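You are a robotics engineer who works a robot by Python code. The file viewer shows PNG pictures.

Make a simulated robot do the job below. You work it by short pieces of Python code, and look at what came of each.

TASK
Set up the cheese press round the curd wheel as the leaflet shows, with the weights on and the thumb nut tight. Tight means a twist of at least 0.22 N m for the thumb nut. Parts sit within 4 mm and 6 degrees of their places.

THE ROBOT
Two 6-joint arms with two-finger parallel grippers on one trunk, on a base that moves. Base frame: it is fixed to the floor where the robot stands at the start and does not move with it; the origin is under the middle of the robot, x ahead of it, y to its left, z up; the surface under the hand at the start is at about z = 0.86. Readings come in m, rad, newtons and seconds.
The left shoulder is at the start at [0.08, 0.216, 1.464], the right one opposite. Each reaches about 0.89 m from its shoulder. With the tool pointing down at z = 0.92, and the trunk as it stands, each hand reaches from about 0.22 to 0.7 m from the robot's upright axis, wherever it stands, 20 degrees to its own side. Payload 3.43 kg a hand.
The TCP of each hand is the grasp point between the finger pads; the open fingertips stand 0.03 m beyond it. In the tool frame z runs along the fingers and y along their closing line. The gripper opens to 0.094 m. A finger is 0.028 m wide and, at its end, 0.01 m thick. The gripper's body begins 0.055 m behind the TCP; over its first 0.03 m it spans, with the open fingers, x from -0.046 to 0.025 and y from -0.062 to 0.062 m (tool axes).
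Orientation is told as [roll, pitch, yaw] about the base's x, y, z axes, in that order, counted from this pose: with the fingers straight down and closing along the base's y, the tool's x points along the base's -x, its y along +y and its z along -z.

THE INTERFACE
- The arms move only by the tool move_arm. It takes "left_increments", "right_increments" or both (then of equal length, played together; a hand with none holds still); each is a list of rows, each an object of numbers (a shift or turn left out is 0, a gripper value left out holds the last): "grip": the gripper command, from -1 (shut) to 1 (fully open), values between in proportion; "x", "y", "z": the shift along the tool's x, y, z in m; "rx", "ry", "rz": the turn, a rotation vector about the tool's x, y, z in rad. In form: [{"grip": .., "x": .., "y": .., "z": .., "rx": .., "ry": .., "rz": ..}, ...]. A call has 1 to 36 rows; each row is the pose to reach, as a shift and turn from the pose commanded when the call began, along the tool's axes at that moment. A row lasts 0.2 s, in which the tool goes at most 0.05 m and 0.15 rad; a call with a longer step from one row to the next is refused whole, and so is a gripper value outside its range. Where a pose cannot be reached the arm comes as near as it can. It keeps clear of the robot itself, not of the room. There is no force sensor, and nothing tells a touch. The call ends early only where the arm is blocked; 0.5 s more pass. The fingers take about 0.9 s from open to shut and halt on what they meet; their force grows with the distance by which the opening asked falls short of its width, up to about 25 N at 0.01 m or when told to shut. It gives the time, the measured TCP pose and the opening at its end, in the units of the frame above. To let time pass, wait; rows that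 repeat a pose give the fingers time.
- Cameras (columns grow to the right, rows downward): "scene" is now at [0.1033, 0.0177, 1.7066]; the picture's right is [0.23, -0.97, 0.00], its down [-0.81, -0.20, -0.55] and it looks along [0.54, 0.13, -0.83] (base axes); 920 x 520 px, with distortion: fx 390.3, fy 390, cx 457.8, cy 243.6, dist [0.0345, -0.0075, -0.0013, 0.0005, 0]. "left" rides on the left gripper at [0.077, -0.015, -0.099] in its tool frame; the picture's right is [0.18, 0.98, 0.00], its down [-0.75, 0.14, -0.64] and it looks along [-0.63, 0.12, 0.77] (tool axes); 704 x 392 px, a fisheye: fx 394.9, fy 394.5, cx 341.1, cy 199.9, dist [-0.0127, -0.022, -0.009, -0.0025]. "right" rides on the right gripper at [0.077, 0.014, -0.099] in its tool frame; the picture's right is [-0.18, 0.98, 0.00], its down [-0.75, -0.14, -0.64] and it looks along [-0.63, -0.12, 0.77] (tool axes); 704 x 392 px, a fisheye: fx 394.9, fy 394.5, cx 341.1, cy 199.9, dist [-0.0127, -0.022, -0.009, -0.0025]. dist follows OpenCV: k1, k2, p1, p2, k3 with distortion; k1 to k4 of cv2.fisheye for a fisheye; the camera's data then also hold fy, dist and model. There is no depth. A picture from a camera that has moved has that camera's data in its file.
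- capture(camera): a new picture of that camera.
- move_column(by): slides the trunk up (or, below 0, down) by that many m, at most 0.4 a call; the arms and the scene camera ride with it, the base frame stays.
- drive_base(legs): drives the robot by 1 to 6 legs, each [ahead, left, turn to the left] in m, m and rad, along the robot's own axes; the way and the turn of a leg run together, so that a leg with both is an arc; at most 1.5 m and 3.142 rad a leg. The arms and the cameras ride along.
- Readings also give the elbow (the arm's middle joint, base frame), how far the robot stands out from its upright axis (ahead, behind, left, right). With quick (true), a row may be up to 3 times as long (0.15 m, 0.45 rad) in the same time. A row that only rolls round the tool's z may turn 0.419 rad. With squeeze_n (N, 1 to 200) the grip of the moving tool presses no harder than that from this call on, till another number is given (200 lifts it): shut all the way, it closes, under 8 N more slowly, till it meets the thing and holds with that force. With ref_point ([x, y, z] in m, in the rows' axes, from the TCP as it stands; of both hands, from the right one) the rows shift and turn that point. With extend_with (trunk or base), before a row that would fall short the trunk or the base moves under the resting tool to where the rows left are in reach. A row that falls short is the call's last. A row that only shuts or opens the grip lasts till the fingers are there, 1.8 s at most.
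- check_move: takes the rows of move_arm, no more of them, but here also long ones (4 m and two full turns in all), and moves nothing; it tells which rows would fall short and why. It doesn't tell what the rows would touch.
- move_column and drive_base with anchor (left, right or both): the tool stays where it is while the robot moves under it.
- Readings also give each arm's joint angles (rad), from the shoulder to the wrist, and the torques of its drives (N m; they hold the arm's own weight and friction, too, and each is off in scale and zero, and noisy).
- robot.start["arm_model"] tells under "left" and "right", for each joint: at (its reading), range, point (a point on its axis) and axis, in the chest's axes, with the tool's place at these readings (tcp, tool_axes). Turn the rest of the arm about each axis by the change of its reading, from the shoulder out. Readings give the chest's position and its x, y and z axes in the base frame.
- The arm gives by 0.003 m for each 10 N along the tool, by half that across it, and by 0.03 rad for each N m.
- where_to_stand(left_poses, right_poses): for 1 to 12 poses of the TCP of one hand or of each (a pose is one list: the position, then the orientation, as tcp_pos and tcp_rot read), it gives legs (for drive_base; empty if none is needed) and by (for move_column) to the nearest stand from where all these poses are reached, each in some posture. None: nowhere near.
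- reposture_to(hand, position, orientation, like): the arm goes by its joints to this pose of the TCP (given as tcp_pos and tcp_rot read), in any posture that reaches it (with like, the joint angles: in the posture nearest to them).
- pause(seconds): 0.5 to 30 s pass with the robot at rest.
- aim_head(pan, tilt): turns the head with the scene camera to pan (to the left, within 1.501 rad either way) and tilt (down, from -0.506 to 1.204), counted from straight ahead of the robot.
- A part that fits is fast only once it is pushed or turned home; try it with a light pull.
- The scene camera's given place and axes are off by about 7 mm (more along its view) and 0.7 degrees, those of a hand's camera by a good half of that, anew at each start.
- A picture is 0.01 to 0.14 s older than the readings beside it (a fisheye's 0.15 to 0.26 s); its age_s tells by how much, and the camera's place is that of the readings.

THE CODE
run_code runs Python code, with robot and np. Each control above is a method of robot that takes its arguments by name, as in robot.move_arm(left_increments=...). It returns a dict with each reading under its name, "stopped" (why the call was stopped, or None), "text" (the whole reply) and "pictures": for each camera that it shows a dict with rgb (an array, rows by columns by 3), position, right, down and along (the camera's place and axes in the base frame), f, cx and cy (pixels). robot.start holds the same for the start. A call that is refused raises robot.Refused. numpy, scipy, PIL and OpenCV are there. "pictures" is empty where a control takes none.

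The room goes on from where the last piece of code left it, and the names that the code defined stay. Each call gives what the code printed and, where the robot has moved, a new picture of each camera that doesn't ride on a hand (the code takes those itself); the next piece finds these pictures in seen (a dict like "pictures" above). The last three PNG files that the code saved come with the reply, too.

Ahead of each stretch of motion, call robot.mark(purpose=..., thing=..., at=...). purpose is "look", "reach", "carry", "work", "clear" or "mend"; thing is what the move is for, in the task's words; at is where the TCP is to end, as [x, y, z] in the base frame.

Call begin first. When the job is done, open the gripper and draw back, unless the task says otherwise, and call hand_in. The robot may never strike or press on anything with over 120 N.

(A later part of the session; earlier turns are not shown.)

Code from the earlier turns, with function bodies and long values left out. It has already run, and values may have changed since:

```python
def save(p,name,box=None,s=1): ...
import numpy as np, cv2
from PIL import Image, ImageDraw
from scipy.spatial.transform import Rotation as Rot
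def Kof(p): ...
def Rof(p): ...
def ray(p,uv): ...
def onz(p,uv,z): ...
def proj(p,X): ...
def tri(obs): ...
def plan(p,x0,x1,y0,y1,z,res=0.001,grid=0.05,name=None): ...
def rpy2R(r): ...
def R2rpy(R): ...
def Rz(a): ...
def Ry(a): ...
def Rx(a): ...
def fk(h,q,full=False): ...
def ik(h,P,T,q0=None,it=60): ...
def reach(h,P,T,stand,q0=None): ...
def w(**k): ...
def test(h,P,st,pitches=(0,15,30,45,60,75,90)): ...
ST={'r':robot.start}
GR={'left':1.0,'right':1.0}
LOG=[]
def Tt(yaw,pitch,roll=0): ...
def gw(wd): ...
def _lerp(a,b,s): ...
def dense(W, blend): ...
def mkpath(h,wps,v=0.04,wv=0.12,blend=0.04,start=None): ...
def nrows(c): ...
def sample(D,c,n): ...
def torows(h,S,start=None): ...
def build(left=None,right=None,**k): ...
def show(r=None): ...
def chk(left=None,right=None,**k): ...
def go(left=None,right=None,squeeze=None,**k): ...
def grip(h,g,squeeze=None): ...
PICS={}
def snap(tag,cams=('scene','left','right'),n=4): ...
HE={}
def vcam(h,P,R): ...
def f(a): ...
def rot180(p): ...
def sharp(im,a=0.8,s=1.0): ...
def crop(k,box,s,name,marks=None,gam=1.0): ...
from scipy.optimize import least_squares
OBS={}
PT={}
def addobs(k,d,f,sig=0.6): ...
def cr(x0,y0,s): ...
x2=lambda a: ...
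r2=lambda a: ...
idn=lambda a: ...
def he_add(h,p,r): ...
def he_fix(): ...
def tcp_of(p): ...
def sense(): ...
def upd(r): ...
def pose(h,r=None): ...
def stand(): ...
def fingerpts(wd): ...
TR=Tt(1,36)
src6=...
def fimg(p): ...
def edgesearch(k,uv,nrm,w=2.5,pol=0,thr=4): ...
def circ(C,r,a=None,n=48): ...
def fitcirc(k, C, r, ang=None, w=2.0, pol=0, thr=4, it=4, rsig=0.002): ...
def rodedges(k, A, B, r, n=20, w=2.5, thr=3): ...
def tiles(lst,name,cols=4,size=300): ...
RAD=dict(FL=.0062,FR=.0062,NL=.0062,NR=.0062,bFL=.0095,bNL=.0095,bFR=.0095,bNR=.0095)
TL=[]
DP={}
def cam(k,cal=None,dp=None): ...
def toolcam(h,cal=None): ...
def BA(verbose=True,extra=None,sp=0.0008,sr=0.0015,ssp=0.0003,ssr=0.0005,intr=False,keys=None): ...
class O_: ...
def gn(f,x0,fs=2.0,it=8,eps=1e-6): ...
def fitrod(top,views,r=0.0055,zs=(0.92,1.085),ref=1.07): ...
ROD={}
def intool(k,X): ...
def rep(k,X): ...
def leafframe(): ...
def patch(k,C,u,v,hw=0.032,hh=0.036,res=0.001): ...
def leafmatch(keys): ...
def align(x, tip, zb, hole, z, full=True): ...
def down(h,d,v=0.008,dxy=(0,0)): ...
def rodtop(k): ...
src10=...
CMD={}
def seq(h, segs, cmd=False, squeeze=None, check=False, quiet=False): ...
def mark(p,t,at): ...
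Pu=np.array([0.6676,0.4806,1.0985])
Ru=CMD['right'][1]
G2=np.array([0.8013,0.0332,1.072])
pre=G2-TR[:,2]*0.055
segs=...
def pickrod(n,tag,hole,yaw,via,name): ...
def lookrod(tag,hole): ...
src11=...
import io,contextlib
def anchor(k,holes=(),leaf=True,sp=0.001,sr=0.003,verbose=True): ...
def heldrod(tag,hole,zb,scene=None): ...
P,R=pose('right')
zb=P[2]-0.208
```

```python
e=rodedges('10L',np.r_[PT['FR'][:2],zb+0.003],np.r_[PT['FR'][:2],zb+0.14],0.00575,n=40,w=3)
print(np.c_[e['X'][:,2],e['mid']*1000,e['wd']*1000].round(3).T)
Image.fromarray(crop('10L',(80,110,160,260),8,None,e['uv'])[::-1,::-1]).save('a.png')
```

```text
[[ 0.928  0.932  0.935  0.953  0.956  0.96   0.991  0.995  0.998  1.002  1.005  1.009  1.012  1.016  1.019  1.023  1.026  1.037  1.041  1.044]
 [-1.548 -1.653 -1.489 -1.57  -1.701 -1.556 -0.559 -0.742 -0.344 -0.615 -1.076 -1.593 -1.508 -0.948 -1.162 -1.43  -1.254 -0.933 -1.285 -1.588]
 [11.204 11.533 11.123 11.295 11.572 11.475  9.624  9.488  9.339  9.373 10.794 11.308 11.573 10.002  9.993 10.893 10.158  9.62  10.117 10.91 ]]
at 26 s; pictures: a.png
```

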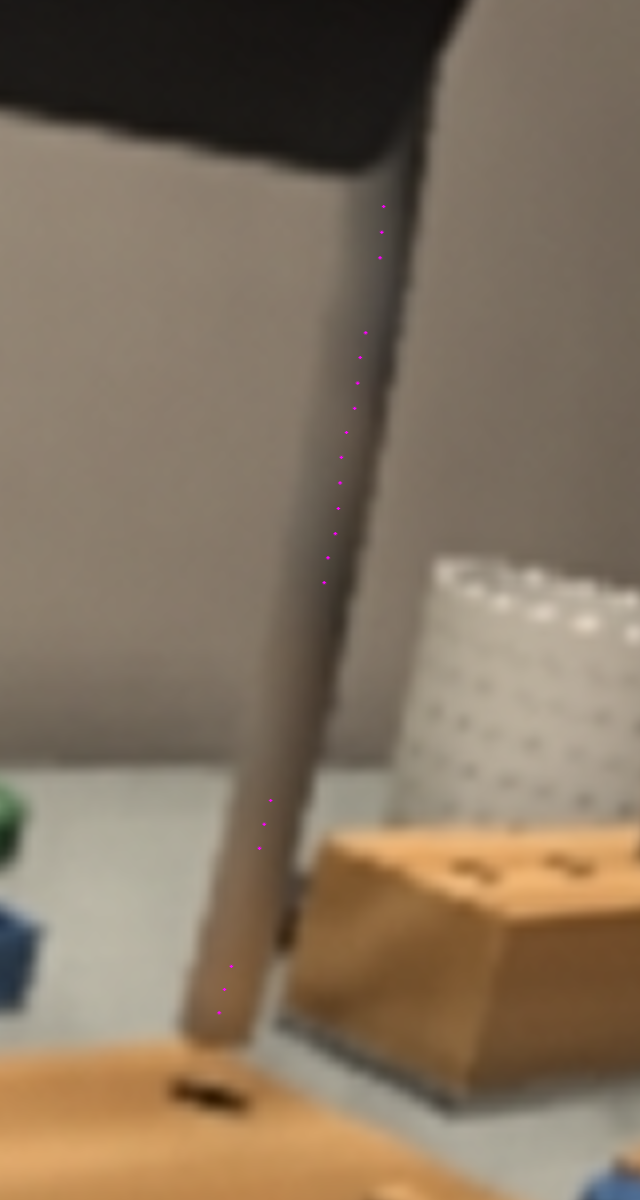

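```python
src6=src6.replace("if ok.sum()>2: ok&=np.abs(wd-np.median(wd[ok]))<0.0008+np.linalg.norm(v,axis=1)*0.001","ok&=np.abs(wd-2*r)<0.0004+np.linalg.norm(v,axis=1)*0.001"); exec(src6)
x,tip,ref=heldrod('10','FR',zb,scene=(0.005,0.06)); heldrod('10','FR',zb);
```

```text
axis at TCP [0.03 2.32] tilt mrad [-3.8  0.6] tip-hole mm [0.35 1.9 ] {'10L': (28, [-1.38, -0.03], 11.0), '10R': (38, [-0.12, -0.1], 11.6), '10S': (40, [9.02, 0.11], 11.7)}
axis at TCP [0.06 2.09] tilt mrad [-1.1 -4.2] tip-hole mm [-0.17  2.66] {'10L': (27, [-2.11, -0.01], 11.0), '10R': (38, [-5.07, -0.06], 11.6)}
at 26 s; pictures: none, as the robot has not moved
```

```python
def enter(x,tip,zb,hole):
    Pn,Rn=align(x,tip,zb,hole,0.9195)
    seq('right',[('p',[(Pn,Rn),(Pn-[0,0,0.011],Rn)],dict(v=0.006,blend=0.002))])
    P,R=pose('right'); return abs(P[2]-CMD['right'][0][2])<0.002
def seat(z=1.095):
    P,R=CMD['right']; seq('right',[('p',[((P[0],P[1],z),R)],dict(v=0.008))],cmd=True)
if enter(x,tip,zb,'FR'):
    snap('11',('right',)); print(rodtop('10R'),rodtop('11R'))
    if abs(rodtop('10R')-rodtop('11R'))<1: seat()
```

```text
right 5 rows t 27.3 at [0.6695 0.3092 1.1163] err mm [-0.4  1.  -0.2] rot mrad [ 0.7 -2.5  0.2] w 0.0158 tq [0.44, 14.57, -0.41, 7.43, 0.01, 0.99, -0.05] chest z 1.463
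265.3295461000142 265.3364307678617
right 4 rows t 28.5 at [0.667  0.3091 1.0972] err mm [-2.8  0.9  2.2] rot mrad [ 0.8 -6.8 -0.4] w 0.0158 tq [1.11, 12.36, -0.41, 6.81, -0.2, 0.62, -0.04] chest z 1.464
at 28 s; pictures: scene
```

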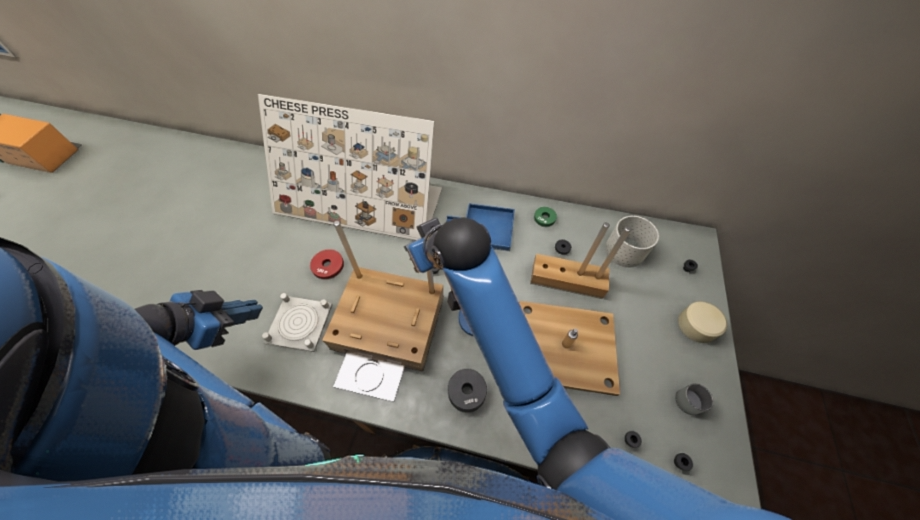

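```python
def nextrod(n,name,via):
    P,R=pose('right'); Pc,Rc=CMD['right']; Pu=np.r_[Pc[:2],P[2]+0.001]
    x=ROD[n]; G=np.array([x[0],x[1],1.072]); pre=G-TR[:,2]*0.055
    segs=[('p',[(Pu,Rc)],dict(v=0.02)),('g',gw(0.024)),('p',[(Pu-Rc[:,2]*0.065,Rc)]+via+[(pre-TR[:,2]*0.03,TR),(pre,TR)],dict(blend=[0.02]+[0.1]*len(via)+[0.02]))]
    mark('reach',name,G); seq('right',segs,cmd=True)
nextrod('rod3','third rod',[])
snap('12'); save(rot180(PICS['12R']),'b.png',s=2)
```

```text
right 14 rows t 32.2 at [ 0.7681 -0.006   1.1165] err mm [-0.3  0.6  0. ] rot mrad [ 4.2 -1.3 -0.4] w 0.0236 tq [0.02, 11.61, -0.28, 6.68, -0.1, 0.64, -0.06] chest z 1.4629
at 32 s; pictures: scene, b.png
```

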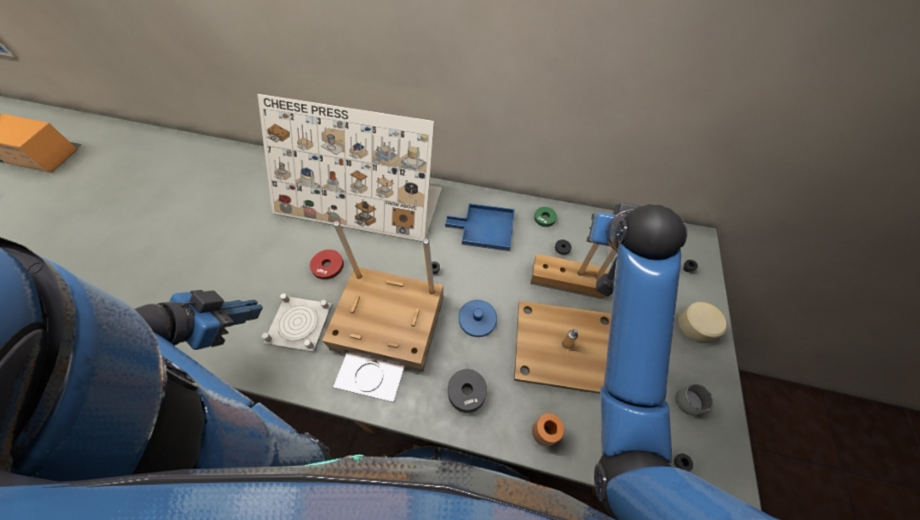

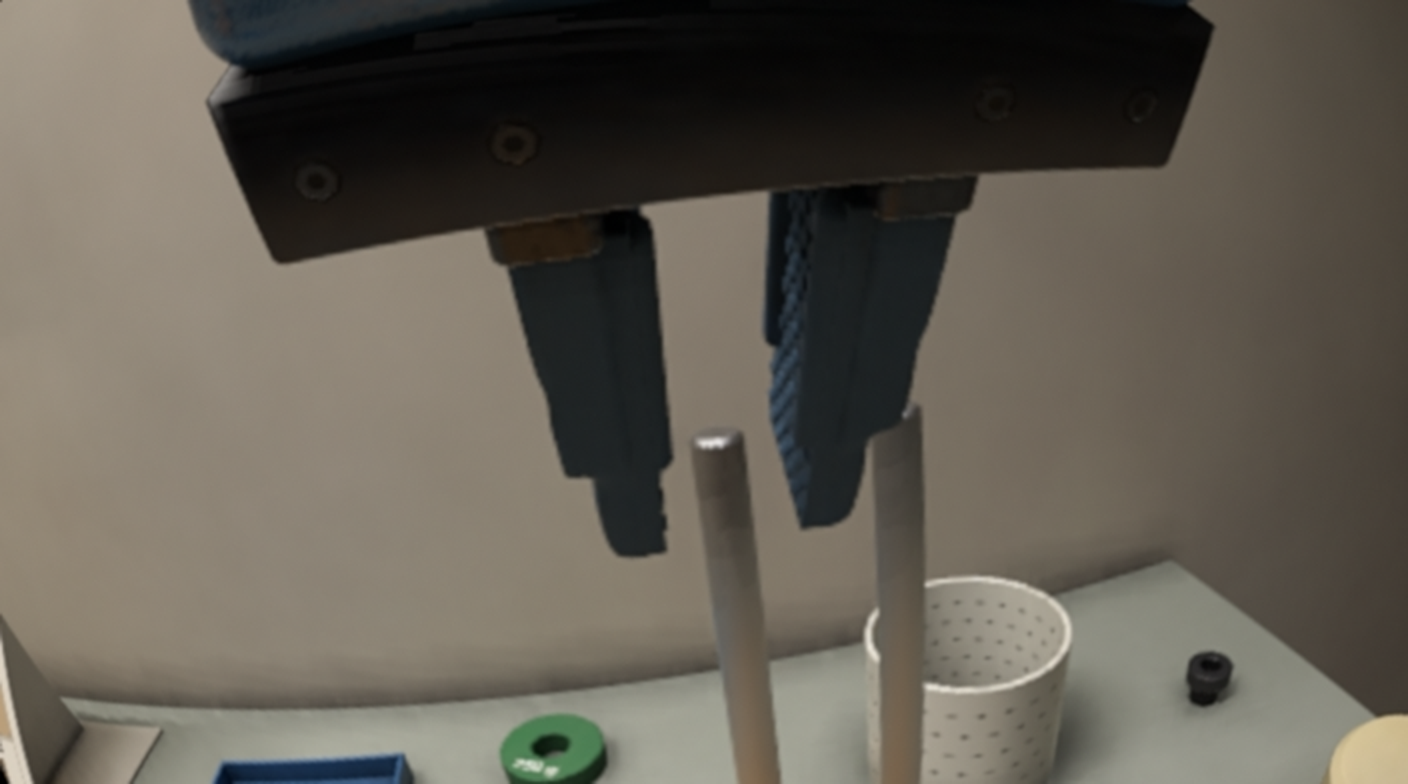

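```python
seq('right',[('p',[((0.8,0,1.16),TR),((0.59,0.26,1.165),Tt(36,36)),((0.5315,0.479,1.158),Tt(60,35.5)),((0.5315,0.479,1.095),Tt(60,35.5))])],check=True)
def lookrod(tag,hole,hl,hs,scene=None):
    snap(tag); P,R=pose('right'); zb=P[2]-0.208
    anchor(tag+'L',hl); anchor(tag+'S',hs); anchor(tag+'R')
    x,tip,ref=heldrod(tag,hole,zb,scene)
    zs=np.arange(0.9155,0.95,0.005); uv=proj(cam(tag+'L'),PT[hole]); us=proj(cam(tag+'S'),PT[hole]); L=np.c_[np.tile(tip,(len(zs),1)),zs]
    a=crop(tag+'L',(uv[0]-20,uv[1]-12,uv[0]+20,uv[1]+38),16,None,np.r_[proj(cam(tag+'L'),L),proj(cam(tag+'L'),circ(PT[hole],0.0063,n=12))])[::-1,::-1]
    b=crop(tag+'S',(us[0]-15,us[1]-15,us[0]+15,us[1]+15),26.7,None,np.r_[proj(cam(tag+'S'),L),proj(cam(tag+'S'),circ(PT[hole],0.0063,n=12))])
    Image.fromarray(np.hstack([a[:799],b[:799]])).save('a.png'); return x,tip,zb
pickrod('rod3','12','NL',60,[((0.59,0.26,1.165),0.6)],'third rod')
x,tip,zb=lookrod('13','NL',['NL','NR','bFL'],['bNL','bFL'])
```

```text
18 rows: right hand would fall short: row 13, 14, 15, 16, 17, 18 (row 13: the arm would meet the robot's body; short by 0.039 m and 0.07 rad; no clear posture reaches the last pose from here; it does with the base -0.071 m ahead and 0.071 to the left; it does with the tool turned by [0.209, 0.367, 0.297] rad about the base axes; with extend_with the robot looks for a place from which the rows are in reach)
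rod off 0.0009823275319309484 [-0.0763 -0.9971  0.007 ] 18
right 4 rows t 33.7 at [ 0.8012 -0.0063  1.0726] err mm [ 0.7  0.4 -0.9] rot mrad [ 4.1 -0.1 -0.8] w 0.0154 tq [0.22, 12.47, -0.26, 7.03, -0.08, 0.7, -0.04] chest z 1.4629
pitch 35.336668371260345
right 18 rows t 36.8 at [0.5732 0.3308 1.1605] err mm [  42.2 -147.2   28.4] rot mrad [   3.7   -5.1 -286.4] w 0.0154 tq [-0.65, 13.47, -0.51, 6.84, -0.14, 0.97, -0.01] chest z 1.4644
13L anchored on 9 ['NL', 'NR', 'bFL'] [ 1.5 -0.8  0.9 -0.5  1.3  0.6] res px 0.08
13S anchored on 20 ['bNL', 'bFL'] [-0.1 -0.   0.1  0.  -0.1 -0.2] res px 0.04
13R anchored on 4 [] [ 0.  -0.1  0.   1.  -3.2 -2.1] res px 0.11
axis at TCP [ 0.7  -0.22] tilt mrad [-5.   1.9] tip-hole mm [  43.47 -148.7 ] {'13L': (24, [-0.87, -0.01], 12.1), '13R': (38, [-7.67, 0.02], 11.5)}
at 37 s; pictures: scene, a.png
```

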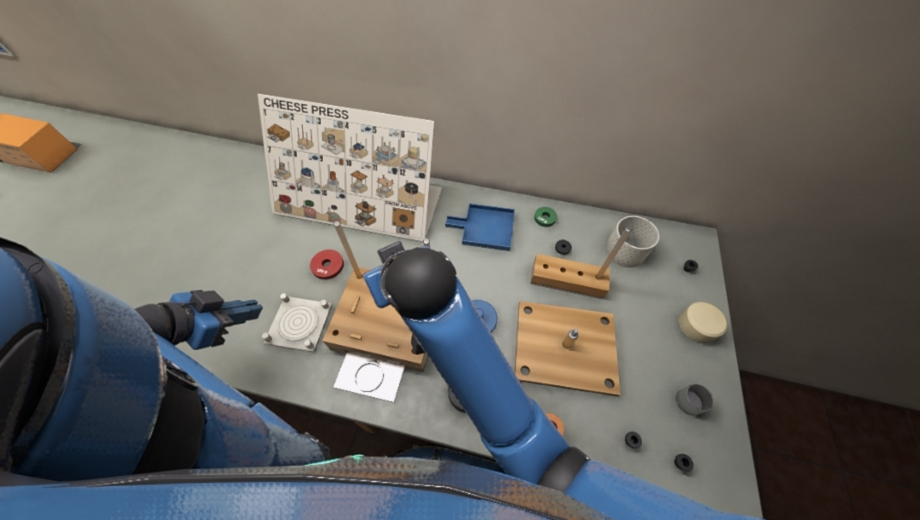

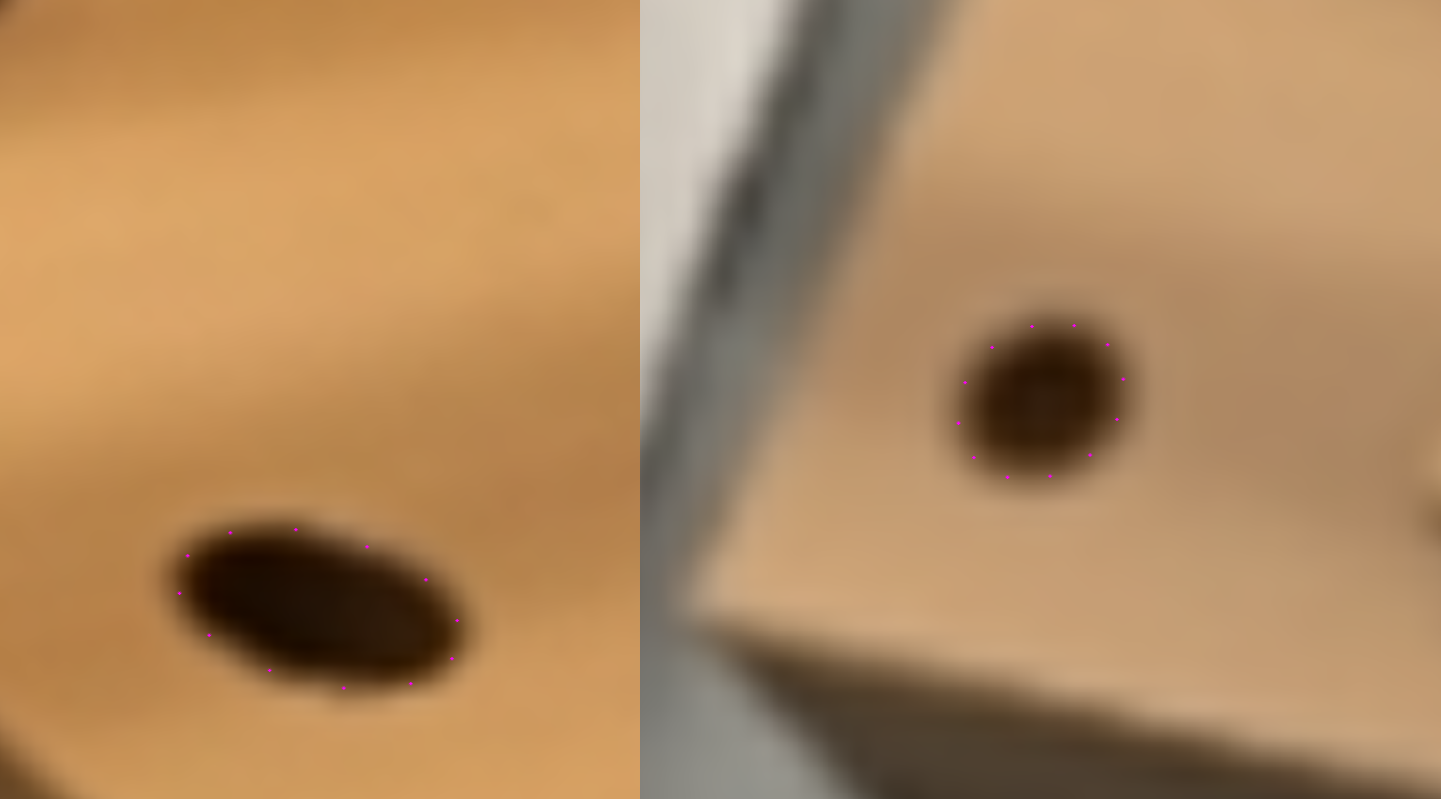

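```python
src10=src10.replace("    if squeeze: a['squeeze_n']=squeeze\n","    tx=robot.check_move(**a)['text']\n    if 'every row is in reach' not in tx:\n        GR[h]=g0; raise RuntimeError(tx)\n    if squeeze: a['squeeze_n']=squeeze\n").replace("CMD={}\n","")
exec(src10); show(); print(LOG[-1][:400])
def boxpts(c,hs,R=np.eye(3),n=6):
    o=[]
    for ax in range(3):
        for s1 in (-1,1):
            for s2 in (-1,1):
                for t in np.linspace(-1,1,n):
                    v=[s1,s2]; v.insert(ax,t); o.append(v)
    return np.array(c)+(np.array(o)*hs)@R.T
def handmodel(h):
    t,M=HE[h]
    return np.r_[boxpts((0,0,-0.079),(0.025,0.055,0.024)),boxpts((-0.036,0,-0.075),(0.01,0.03,0.02)),boxpts(t+M@[0,0,-0.013],(0.016,0.016,0.013),M),circ((0,0,-0.125),0.038,n=24),circ((0,0,-0.205),0.04,n=24)]
ims=[]
for k,h,box,s in (('3S','left',(140,270,270,365),6),('1S','left',(200,135,330,230),6),('10S','right',(380,185,510,280),6),('10S','right',(400,240,530,335),6)):
    P,R=tcp_of(PICS[k[:-1]+h[0].upper()]); ims.append(crop(k,box,s,None,proj(cam(k),P+handmodel(h)@R.T),gam=0.6))
Image.fromarray(np.vstack([np.hstack(ims[:2]),np.hstack(ims[2:])])).save('a.png')
P,R=tcp_of(PICS['4R']); Image.fromarray(crop('4L',(0,240,110,392),7,None,proj(cam('4L'),P+handmodel('right')@R.T),gam=0.6)[::-1,::-1]).save('b.png')
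```

```text
t 36.8 stopped None chest [0.2006, 0.1505, 1.4644]
  left [0.4988, 0.6203, 1.0206] [0.005, -0.698, -0.444] w 0.0055 q [1.26, -0.059, 0.0, 1.995, 0.749, -1.925, -1.428] elb [0.2837, 0.381, 1.1008] tq [0.44, 7.69, 0.31, 6.78, 0.77, 0.13, 0.0]
  right [0.5717, 0.3333, 1.1602] [-0.003, -0.623, 0.76] w 0.0154 q [-0.995, 0.264, 0.0, 2.119, -0.143, -1.77, 0.164] elb [0.3519, 0.0456, 1.1232] tq [-0.65, 13.47, -0.51, 6.84, -0.14, 0.97, -0.01]
t: 36.8
left_tcp_pos: [0.4988, 0.6203, 1.0206]
left_tcp_rot: [0.005, -0.698, -0.444]
left_gripper_width: 0.0055
left_joint angles: [1.26, -0.059, 0.0, 1.995, 0.749, -1.925, -1.428]
left_joint torques: [0.44, 7.69, 0.31, 6.78, 0.77, 0.13, 0.0]
left_elbow: [0.2837, 0.381, 1.1008]
right_tcp_pos: [0.5717, 0.3333, 1.1602]
right_tcp_rot: [-0.003, -0.623, 0.76]
right_gripper_width: 0.0154
right_joint ang
at 37 s; pictures: a.png, b.png
```

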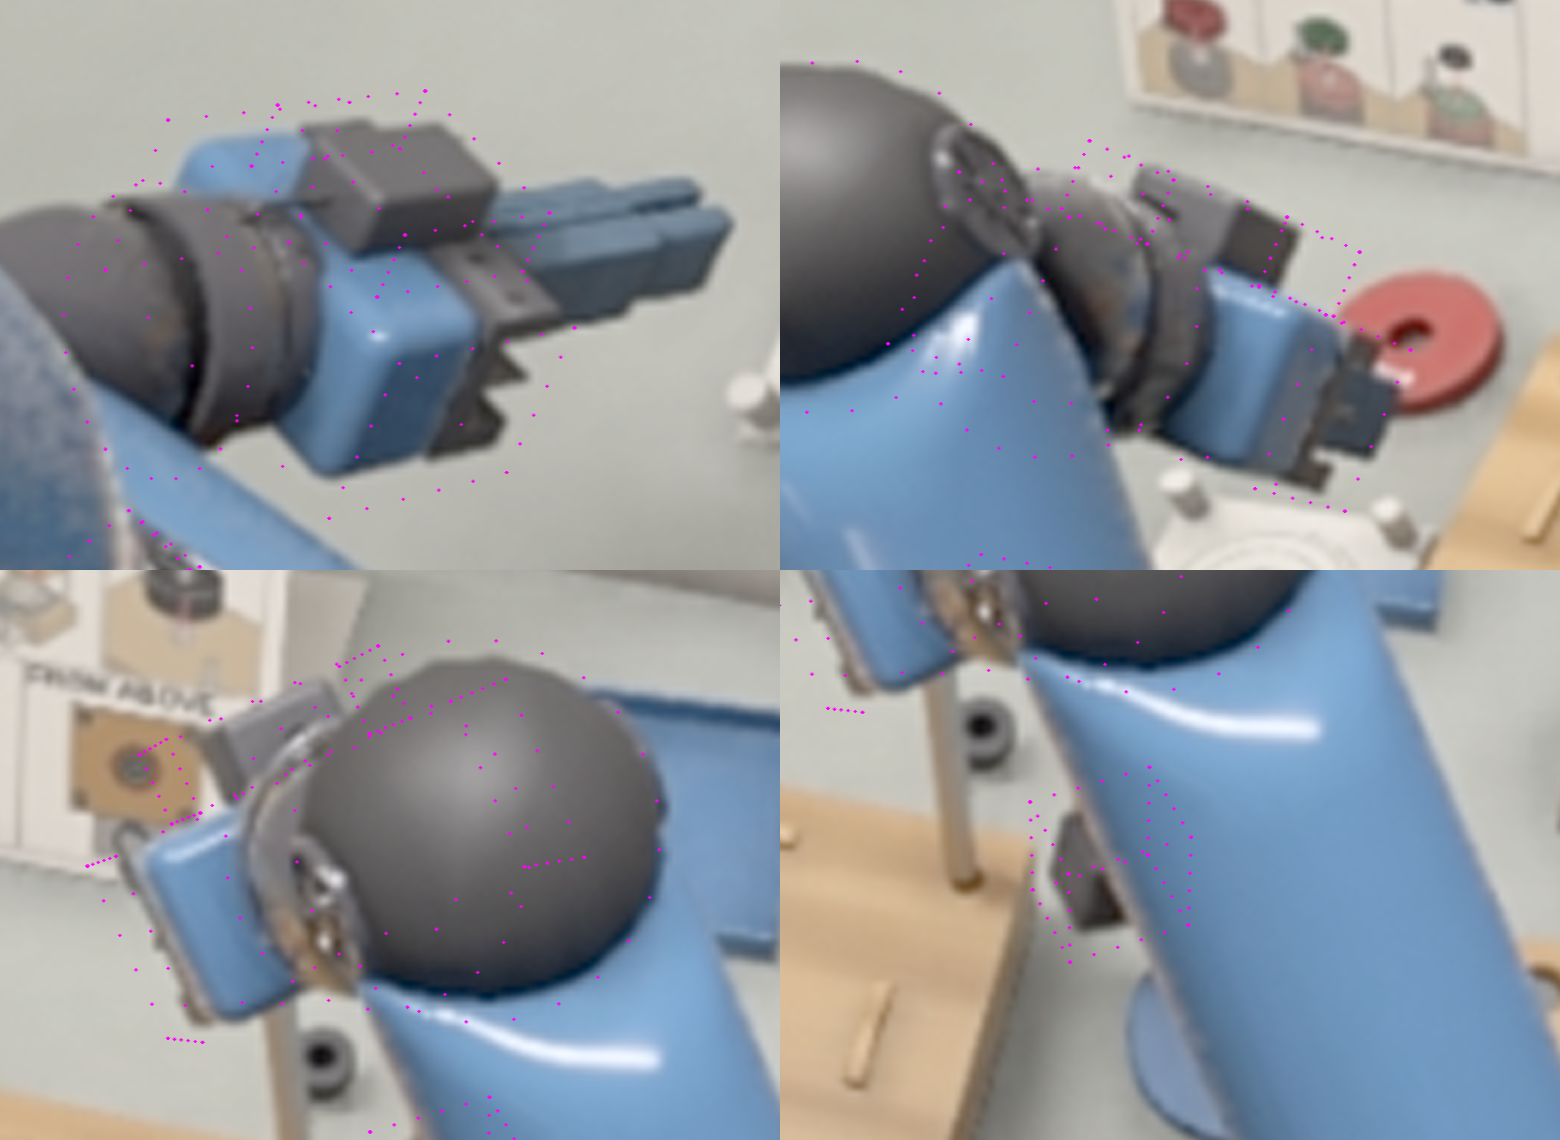

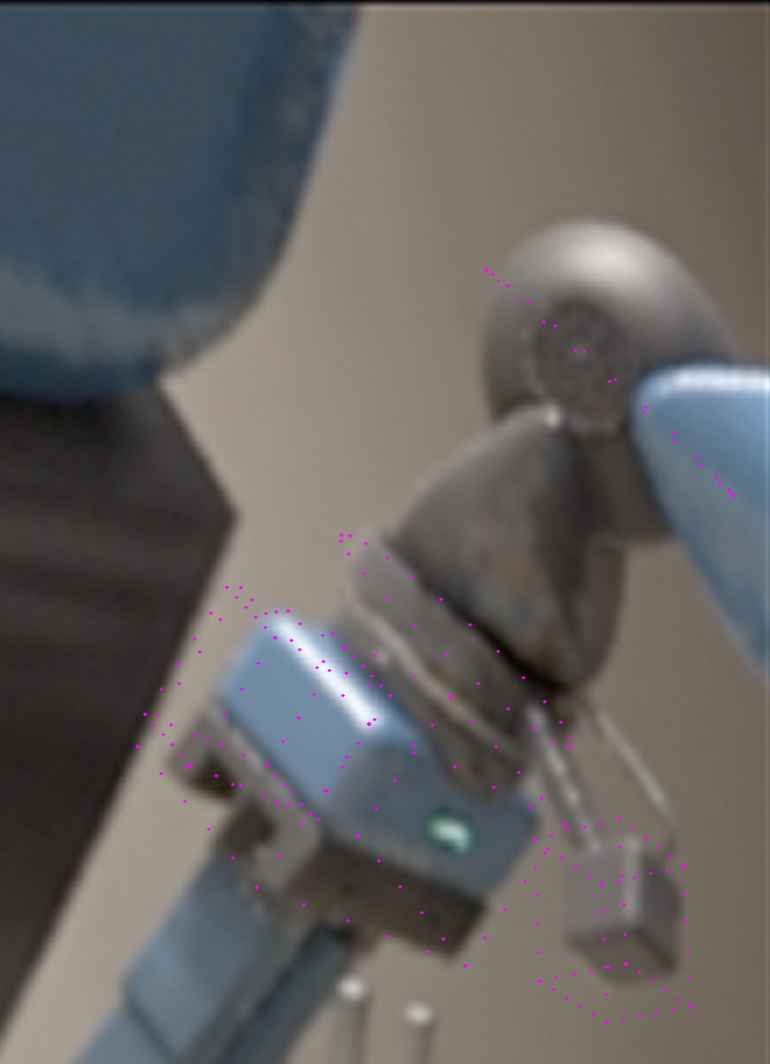

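```python
def chest():
    r=ST['r']; return np.array(r['chest position']),np.array(r['chest axes']).T
def qcheck(h,qs):
    c,C=chest(); S=[]
    for q in qs:
        p,R=fk(h,q); S.append((C@p+c,C@R,GR[h]))
    return robot.check_move(**{h+'_increments':torows(h,S)})['text']
import re
q0=np.array(ST['r']['right_joint angles'])
for j2 in (-0.4,-0.2,0,0.2,0.4,0.6,0.8,1.0,1.2):
    qa=np.array([0.0,j2,0,1.5 if j2<0.7 else 1.0,0,-1.2,0]); qm=q0.copy(); qm[0]=0
    base=[qm]+[qm+(qa-qm)*s for s in (0.33,0.66,1)]; out=[]
    for sg in (-1,1):
        js=np.arange(0.1,1.85,0.06)*sg
        tx=qcheck('right',base+[np.r_[j,qa[1:]] for j in js]); m=re.search(r'\(row (\d+): ([^;]*)',tx)
        out.append((round(float(np.degrees(-js[max(int(m.group(1))-5,0)]))),int(m.group(1)),m.group(2)) if m else 'free')
    print(j2,out)
```

```text
-0.4 [(64, 22, "the arm would meet the robot's body"), (-23, 10, "the arm would meet the robot's body")]
-0.2 [(64, 22, "the arm would meet the robot's body"), 'free']
0 [(61, 21, "the arm would meet the robot's body"), 'free']
0.2 [(57, 20, "the arm would meet the robot's body"), 'free']
0.4 [(57, 20, "the arm would meet the robot's body"), 'free']
0.6 [(57, 20, "the arm would meet the robot's body"), 'free']
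0.8 [(57, 20, "the arm would meet the robot's body"), 'free']
1.0 [(57, 20, "the arm would meet the robot's body"), 'free']
1.2 [(57, 20, "the arm would meet the robot's body"), 'free']
at 37 s; pictures: scene
```

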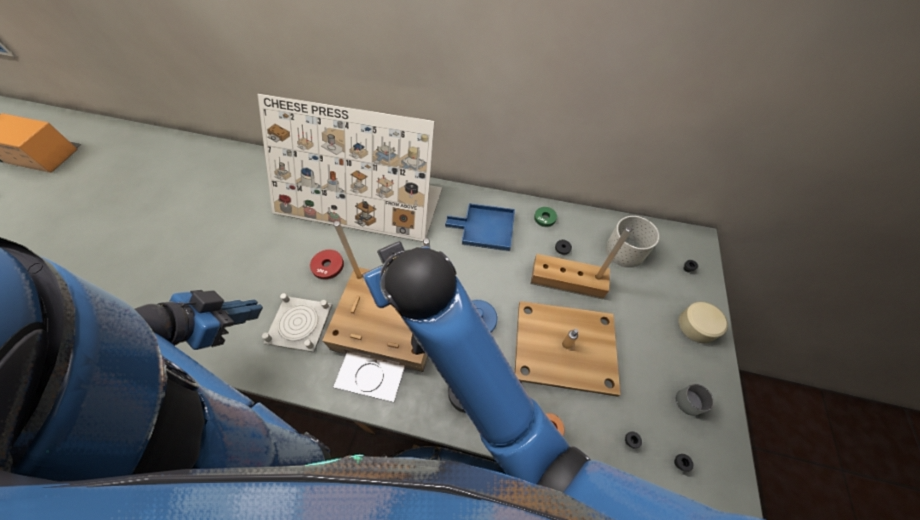

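```python
src12='''
def fit3(C,r,views,w=2.5,it=4,fixz=None,thr=4,name=None,fixr=False):
    # a level circle seen in several pictures; views: key or (key,angles) 
    x=np.array([*C,r],float); V=[(v,np.linspace(0,360,48,endpoint=False)) if isinstance(v,str) else (v[0],np.array(v[1],float)) for v in views]
    for t in range(it):
        D=[]
        for k,ang in V:
            p=cam(k); uv=proj(p,circ(x[:3],x[3],ang)); tg=proj(p,circ(x[:3],x[3],ang+0.5))-uv
            n=np.c_[tg[:,1],-tg[:,0]]; n/=np.linalg.norm(n,axis=1,keepdims=True)
            off,ok,st=edgesearch(k,uv,n,w if t<it-2 else min(w,1.5),0,thr)
            if ok.sum()>2: D.append((k,p,ang[ok],(uv+n*off[:,None])[ok],n[ok]))
        def f(y): return np.concatenate([((proj(p,circ(y[:3],y[3],a))-E)*n).sum(1) for k,p,a,E,n in D]+[[(y[2]-(C[2] if fixz is None else fixz))/(0.05 if fixz is None else 0.00003),(y[3]-r)/(0.00003 if fixr else 0.02)]])
        o=least_squares(f,x,loss='cauchy',f_scale=0.4,x_scale=0.001); x=o.x
    print(name or '',x,'rms',round(float(np.sqrt(np.median(o.fun**2))*1.48),2),[(d[0],len(d[2])) for d in D])
    for k,ang in V:
        uv=proj(cam(k),circ(x[:3],x[3],n=24)); c=proj(cam(k),x[:3]); TL.append((k,c,max(12,np.abs(uv-c).max()*1.7),uv,k+' '+(name or '')))
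    return x
'''
open('fit3.py','w').write(src12); exec(src12)
OB={}; TL=[]
OB['curd']=fit3((0.748,-0.278,0.908),0.037,['1S','3S','1R'] ,name='curd',w=4) if False else None
def guess(k,uv,z): return onz(cam(k),uv,z)
print(tri([(cam('0S'),(440+1155/6-.4,120+665/6-.4)),(cam('3S'),(704,320)),(cam('1R'),r2(np.array([1043,625.])))]))
print(tri([(cam('0S'),(440+830/6-.4,120+250/6-.4)),(cam('2R'),r2(np.array([1066,608.]))),(cam('12R'),r2(np.array([968,633.])))]))
print(tri([(cam('0S'),(440+1077/6-.4,120+1020/6-.4)),(cam('13S'),(697,400))]))
crop('13S',(500,190,740,480),5,'a.png');
```

```text
(array([ 0.7476, -0.2697,  0.9123]), [array([-0.9,  0.4]), array([ 1.4, -0.4]), array([ 0.3, -0.4])])
(array([ 0.9264, -0.1214,  0.9395]), [array([0.1, 0.3]), array([0.1, 0.8]), array([ 0.4, -0.3])])
(array([ 0.5788, -0.244 ,  0.9038]), [array([-1.1,  0.6]), array([ 1.4, -0.6])])
at 37 s; pictures: a.png
```

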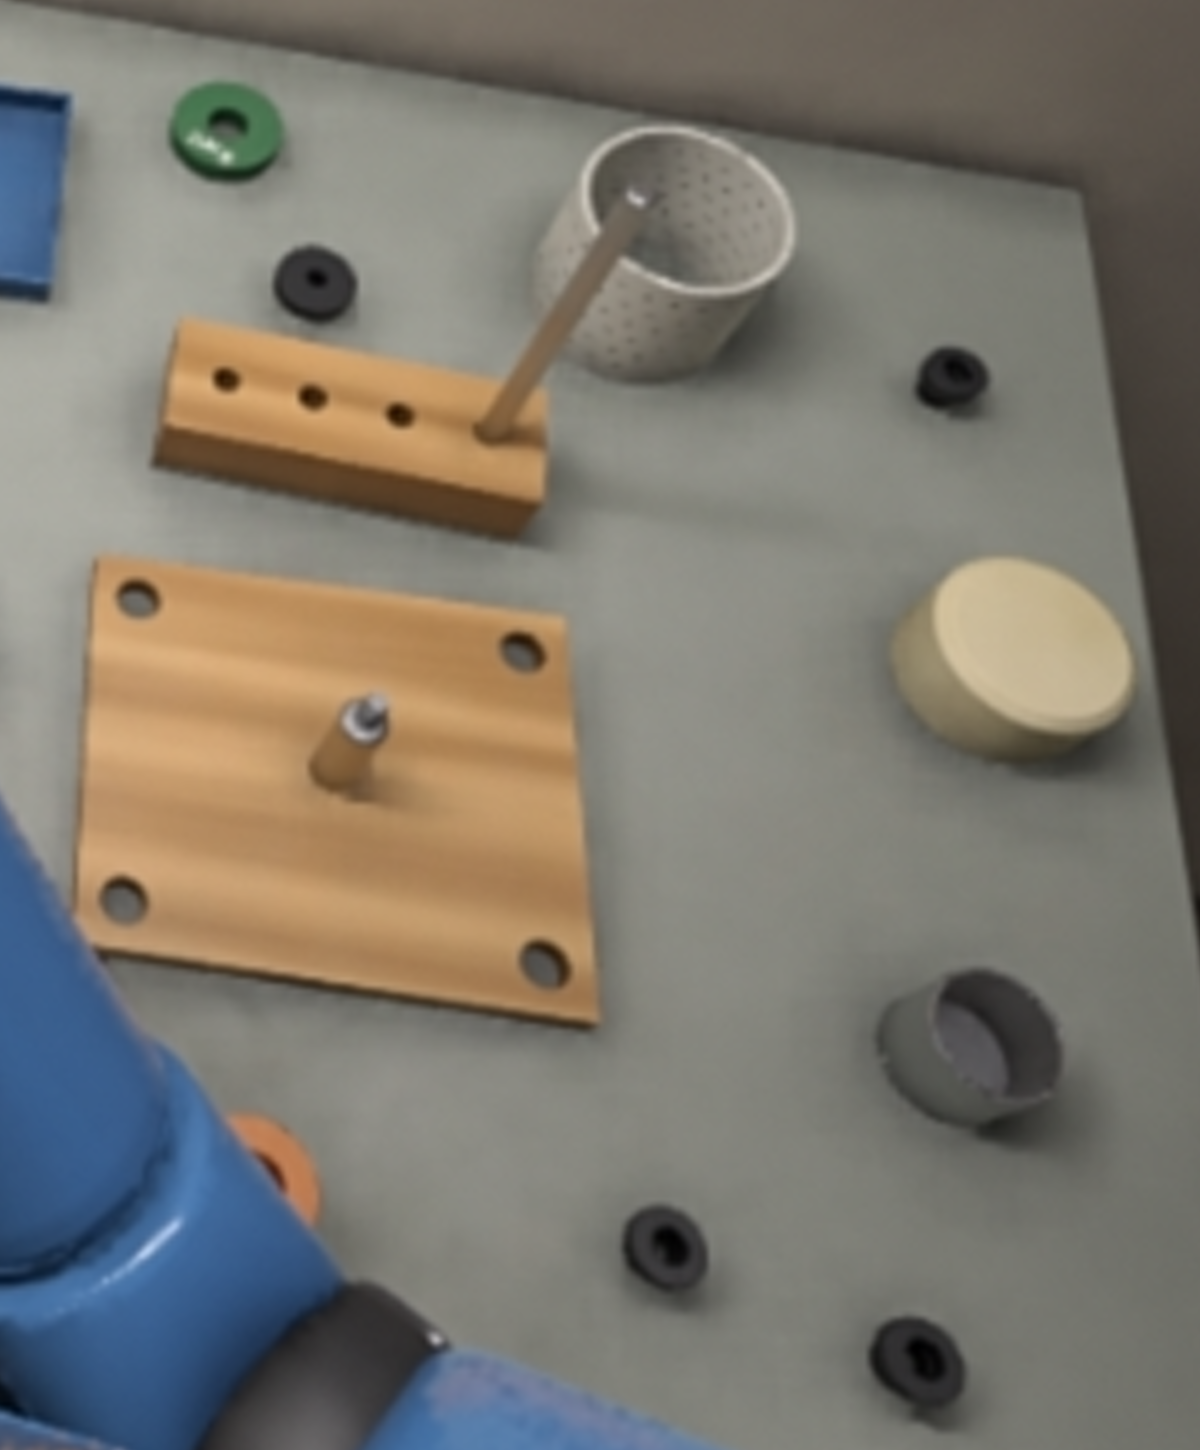

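```python
src13='''
def cylpts(p,x,parts):
    # x: cx,cy,ztop,r,zbot ; returns points and tangents' partner points
    o=np.array(p['position']); d=o[:2]-x[:2]; a0=np.degrees(np.arctan2(d[1],d[0])); hw=np.degrees(np.arccos(min(x[3]/np.linalg.norm(d),0.999)))
    A=[];B=[]
    def arc(z,an): A.append(circ((x[0],x[1],z),x[3],an)); B.append(circ((x[0],x[1],z),x[3],an+0.5))
    if 'f' in parts: arc(x[2],a0+np.linspace(hw+3,360-hw-3,24))
    if 'n' in parts: arc(x[2],a0+np.linspace(-hw+12,hw-12,16))
    if 'b' in parts: arc(x[4],a0+np.linspace(-hw+5,hw-5,16))
    if 's' in parts:
        for sg in (-1,1):
            for t in np.linspace(0.15,0.85,6):
                z=x[4]+t*(x[2]-x[4]); A.append(circ((x[0],x[1],z),x[3],[a0+sg*hw])); B.append(A[-1]+[0,0,0.0005])
    return np.vstack(A),np.vstack(B)
def fitcyl(x,views,name='',w=2.5,it=5,sig=(0.05,0.05,0.02,0.02,0.001),thr=3,parts='fnbs'):
    x0=np.array(x,float); x=x0.copy(); V=[(v,parts) if isinstance(v,str) else v for v in views]
    for t in range(it):
        D=[]
        for k,pa in V:
            p=cam(k); A,B=cylpts(p,x,pa); uv=proj(p,A); tg=proj(p,B)-uv
            n=np.c_[tg[:,1],-tg[:,0]]; n/=np.linalg.norm(n,axis=1,keepdims=True)
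            off,ok,st=edgesearch(k,uv,n,w if t<it-2 else min(w,1.5),0,thr)
            if ok.sum()>2: D.append((k,p,pa,ok,(uv+n*off[:,None])[ok],n[ok]))
        def f(y): return np.concatenate([((proj(p,cylpts(p,y,pa)[0][ok])-E)*n).sum(1) for k,p,pa,ok,E,n in D]+[(y-x0)/np.array(sig)])
        o=least_squares(f,x,loss='cauchy',f_scale=0.5,x_scale=0.001); x=o.x
    print('%-8s'%name,x,'rms',round(float(np.sqrt(np.median(o.fun**2))*1.48),2),[(d[0],len(d[4])) for d in D])
    for k,pa in V:
        uv=proj(cam(k),cylpts(cam(k),x,pa)[0]); c=(uv.max(0)+uv.min(0))/2; TL.append((k,c,max(10,np.abs(uv-c).max()*1.4),uv,k+' '+name))
    return x
'''
open('cyl.py','w').write(src13); exec(src13)
DP['0S']=DP['1S'].copy(); TL=[]; ZT=0.8595
OB['curd']=fitcyl((0.7476,-0.2697,0.909,0.04,ZT),['0S','13S','1R'],'curd',sig=(.05,.05,.02,.02,.01),parts='fbs')
OB['mould']=fitcyl((0.9264,-0.1214,0.9395,0.048,ZT),[('0S','fbs'),('13S','fbs'),('2R','fbs'),('1R','fbs')],'mould',sig=(.05,.05,.02,.02,.01))
OB['cup']=fitcyl((0.5788,-0.244,0.9038,0.024,ZT),['0S','13S'],'cup',parts='fbs')
OB['spacer']=fitcyl((0.4576,0.027,0.9189,0.023,ZT),['1S','3S','0R'],'spacer',sig=(.05,.05,.02,.02,.01))
OB['black']=fitcyl((0.4932,0.1894,0.8907,0.039,ZT),['1S','3S','0R'],'black',sig=(.05,.05,.02,.02,.01))
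OB['red']=fitcyl((0.7039,0.5912,0.8736,0.039,ZT),['3S','1L','5L'],'red',sig=(.05,.05,.02,.02,.01))
OB['green']=fitcyl((0.9816,0.0869,0.8735,0.028,ZT),['13S','1L','2L','2R'],'green',sig=(.05,.05,.02,.02,.01))
OB['foll']=fitcyl((0.6552,0.2025,0.868,0.044,ZT),['1S','3S','1L'],'foll',parts='fb')
tiles(TL,'a.png',7,220)
```

```text
curd     [ 0.7554 -0.275   0.9074  0.0378  0.8527] rms 0.37 [('0S', 43), ('13S', 42), ('1R', 37)]
mould    [ 0.9242 -0.121   0.9437  0.0481  0.8588] rms 0.39 [('0S', 41), ('13S', 40), ('2R', 44), ('1R', 34)]
cup      [ 0.5841 -0.2464  0.9013  0.0247  0.8594] rms 0.19 [('0S', 46), ('13S', 51)]
spacer   [0.4578 0.0262 0.9197 0.0236 0.8594] rms 0.28 [('1S', 67), ('3S', 64), ('0R', 58)]
black    [0.4938 0.1887 0.8904 0.0387 0.8603] rms 0.35 [('1S', 66), ('3S', 64), ('0R', 68)]
red      [0.7039 0.5903 0.8721 0.0389 0.8582] rms 0.16 [('3S', 66), ('1L', 68), ('5L', 67)]
green    [0.9798 0.0863 0.8727 0.0289 0.8593] rms 0.24 [('13S', 63), ('1L', 66), ('2L', 63), ('2R', 52)]
foll     [0.6552 0.2009 0.8684 0.0438 0.8596] rms 0.15 [('1S', 40), ('3S', 38), ('1L', 37)]
at 37 s; pictures: a.png
```

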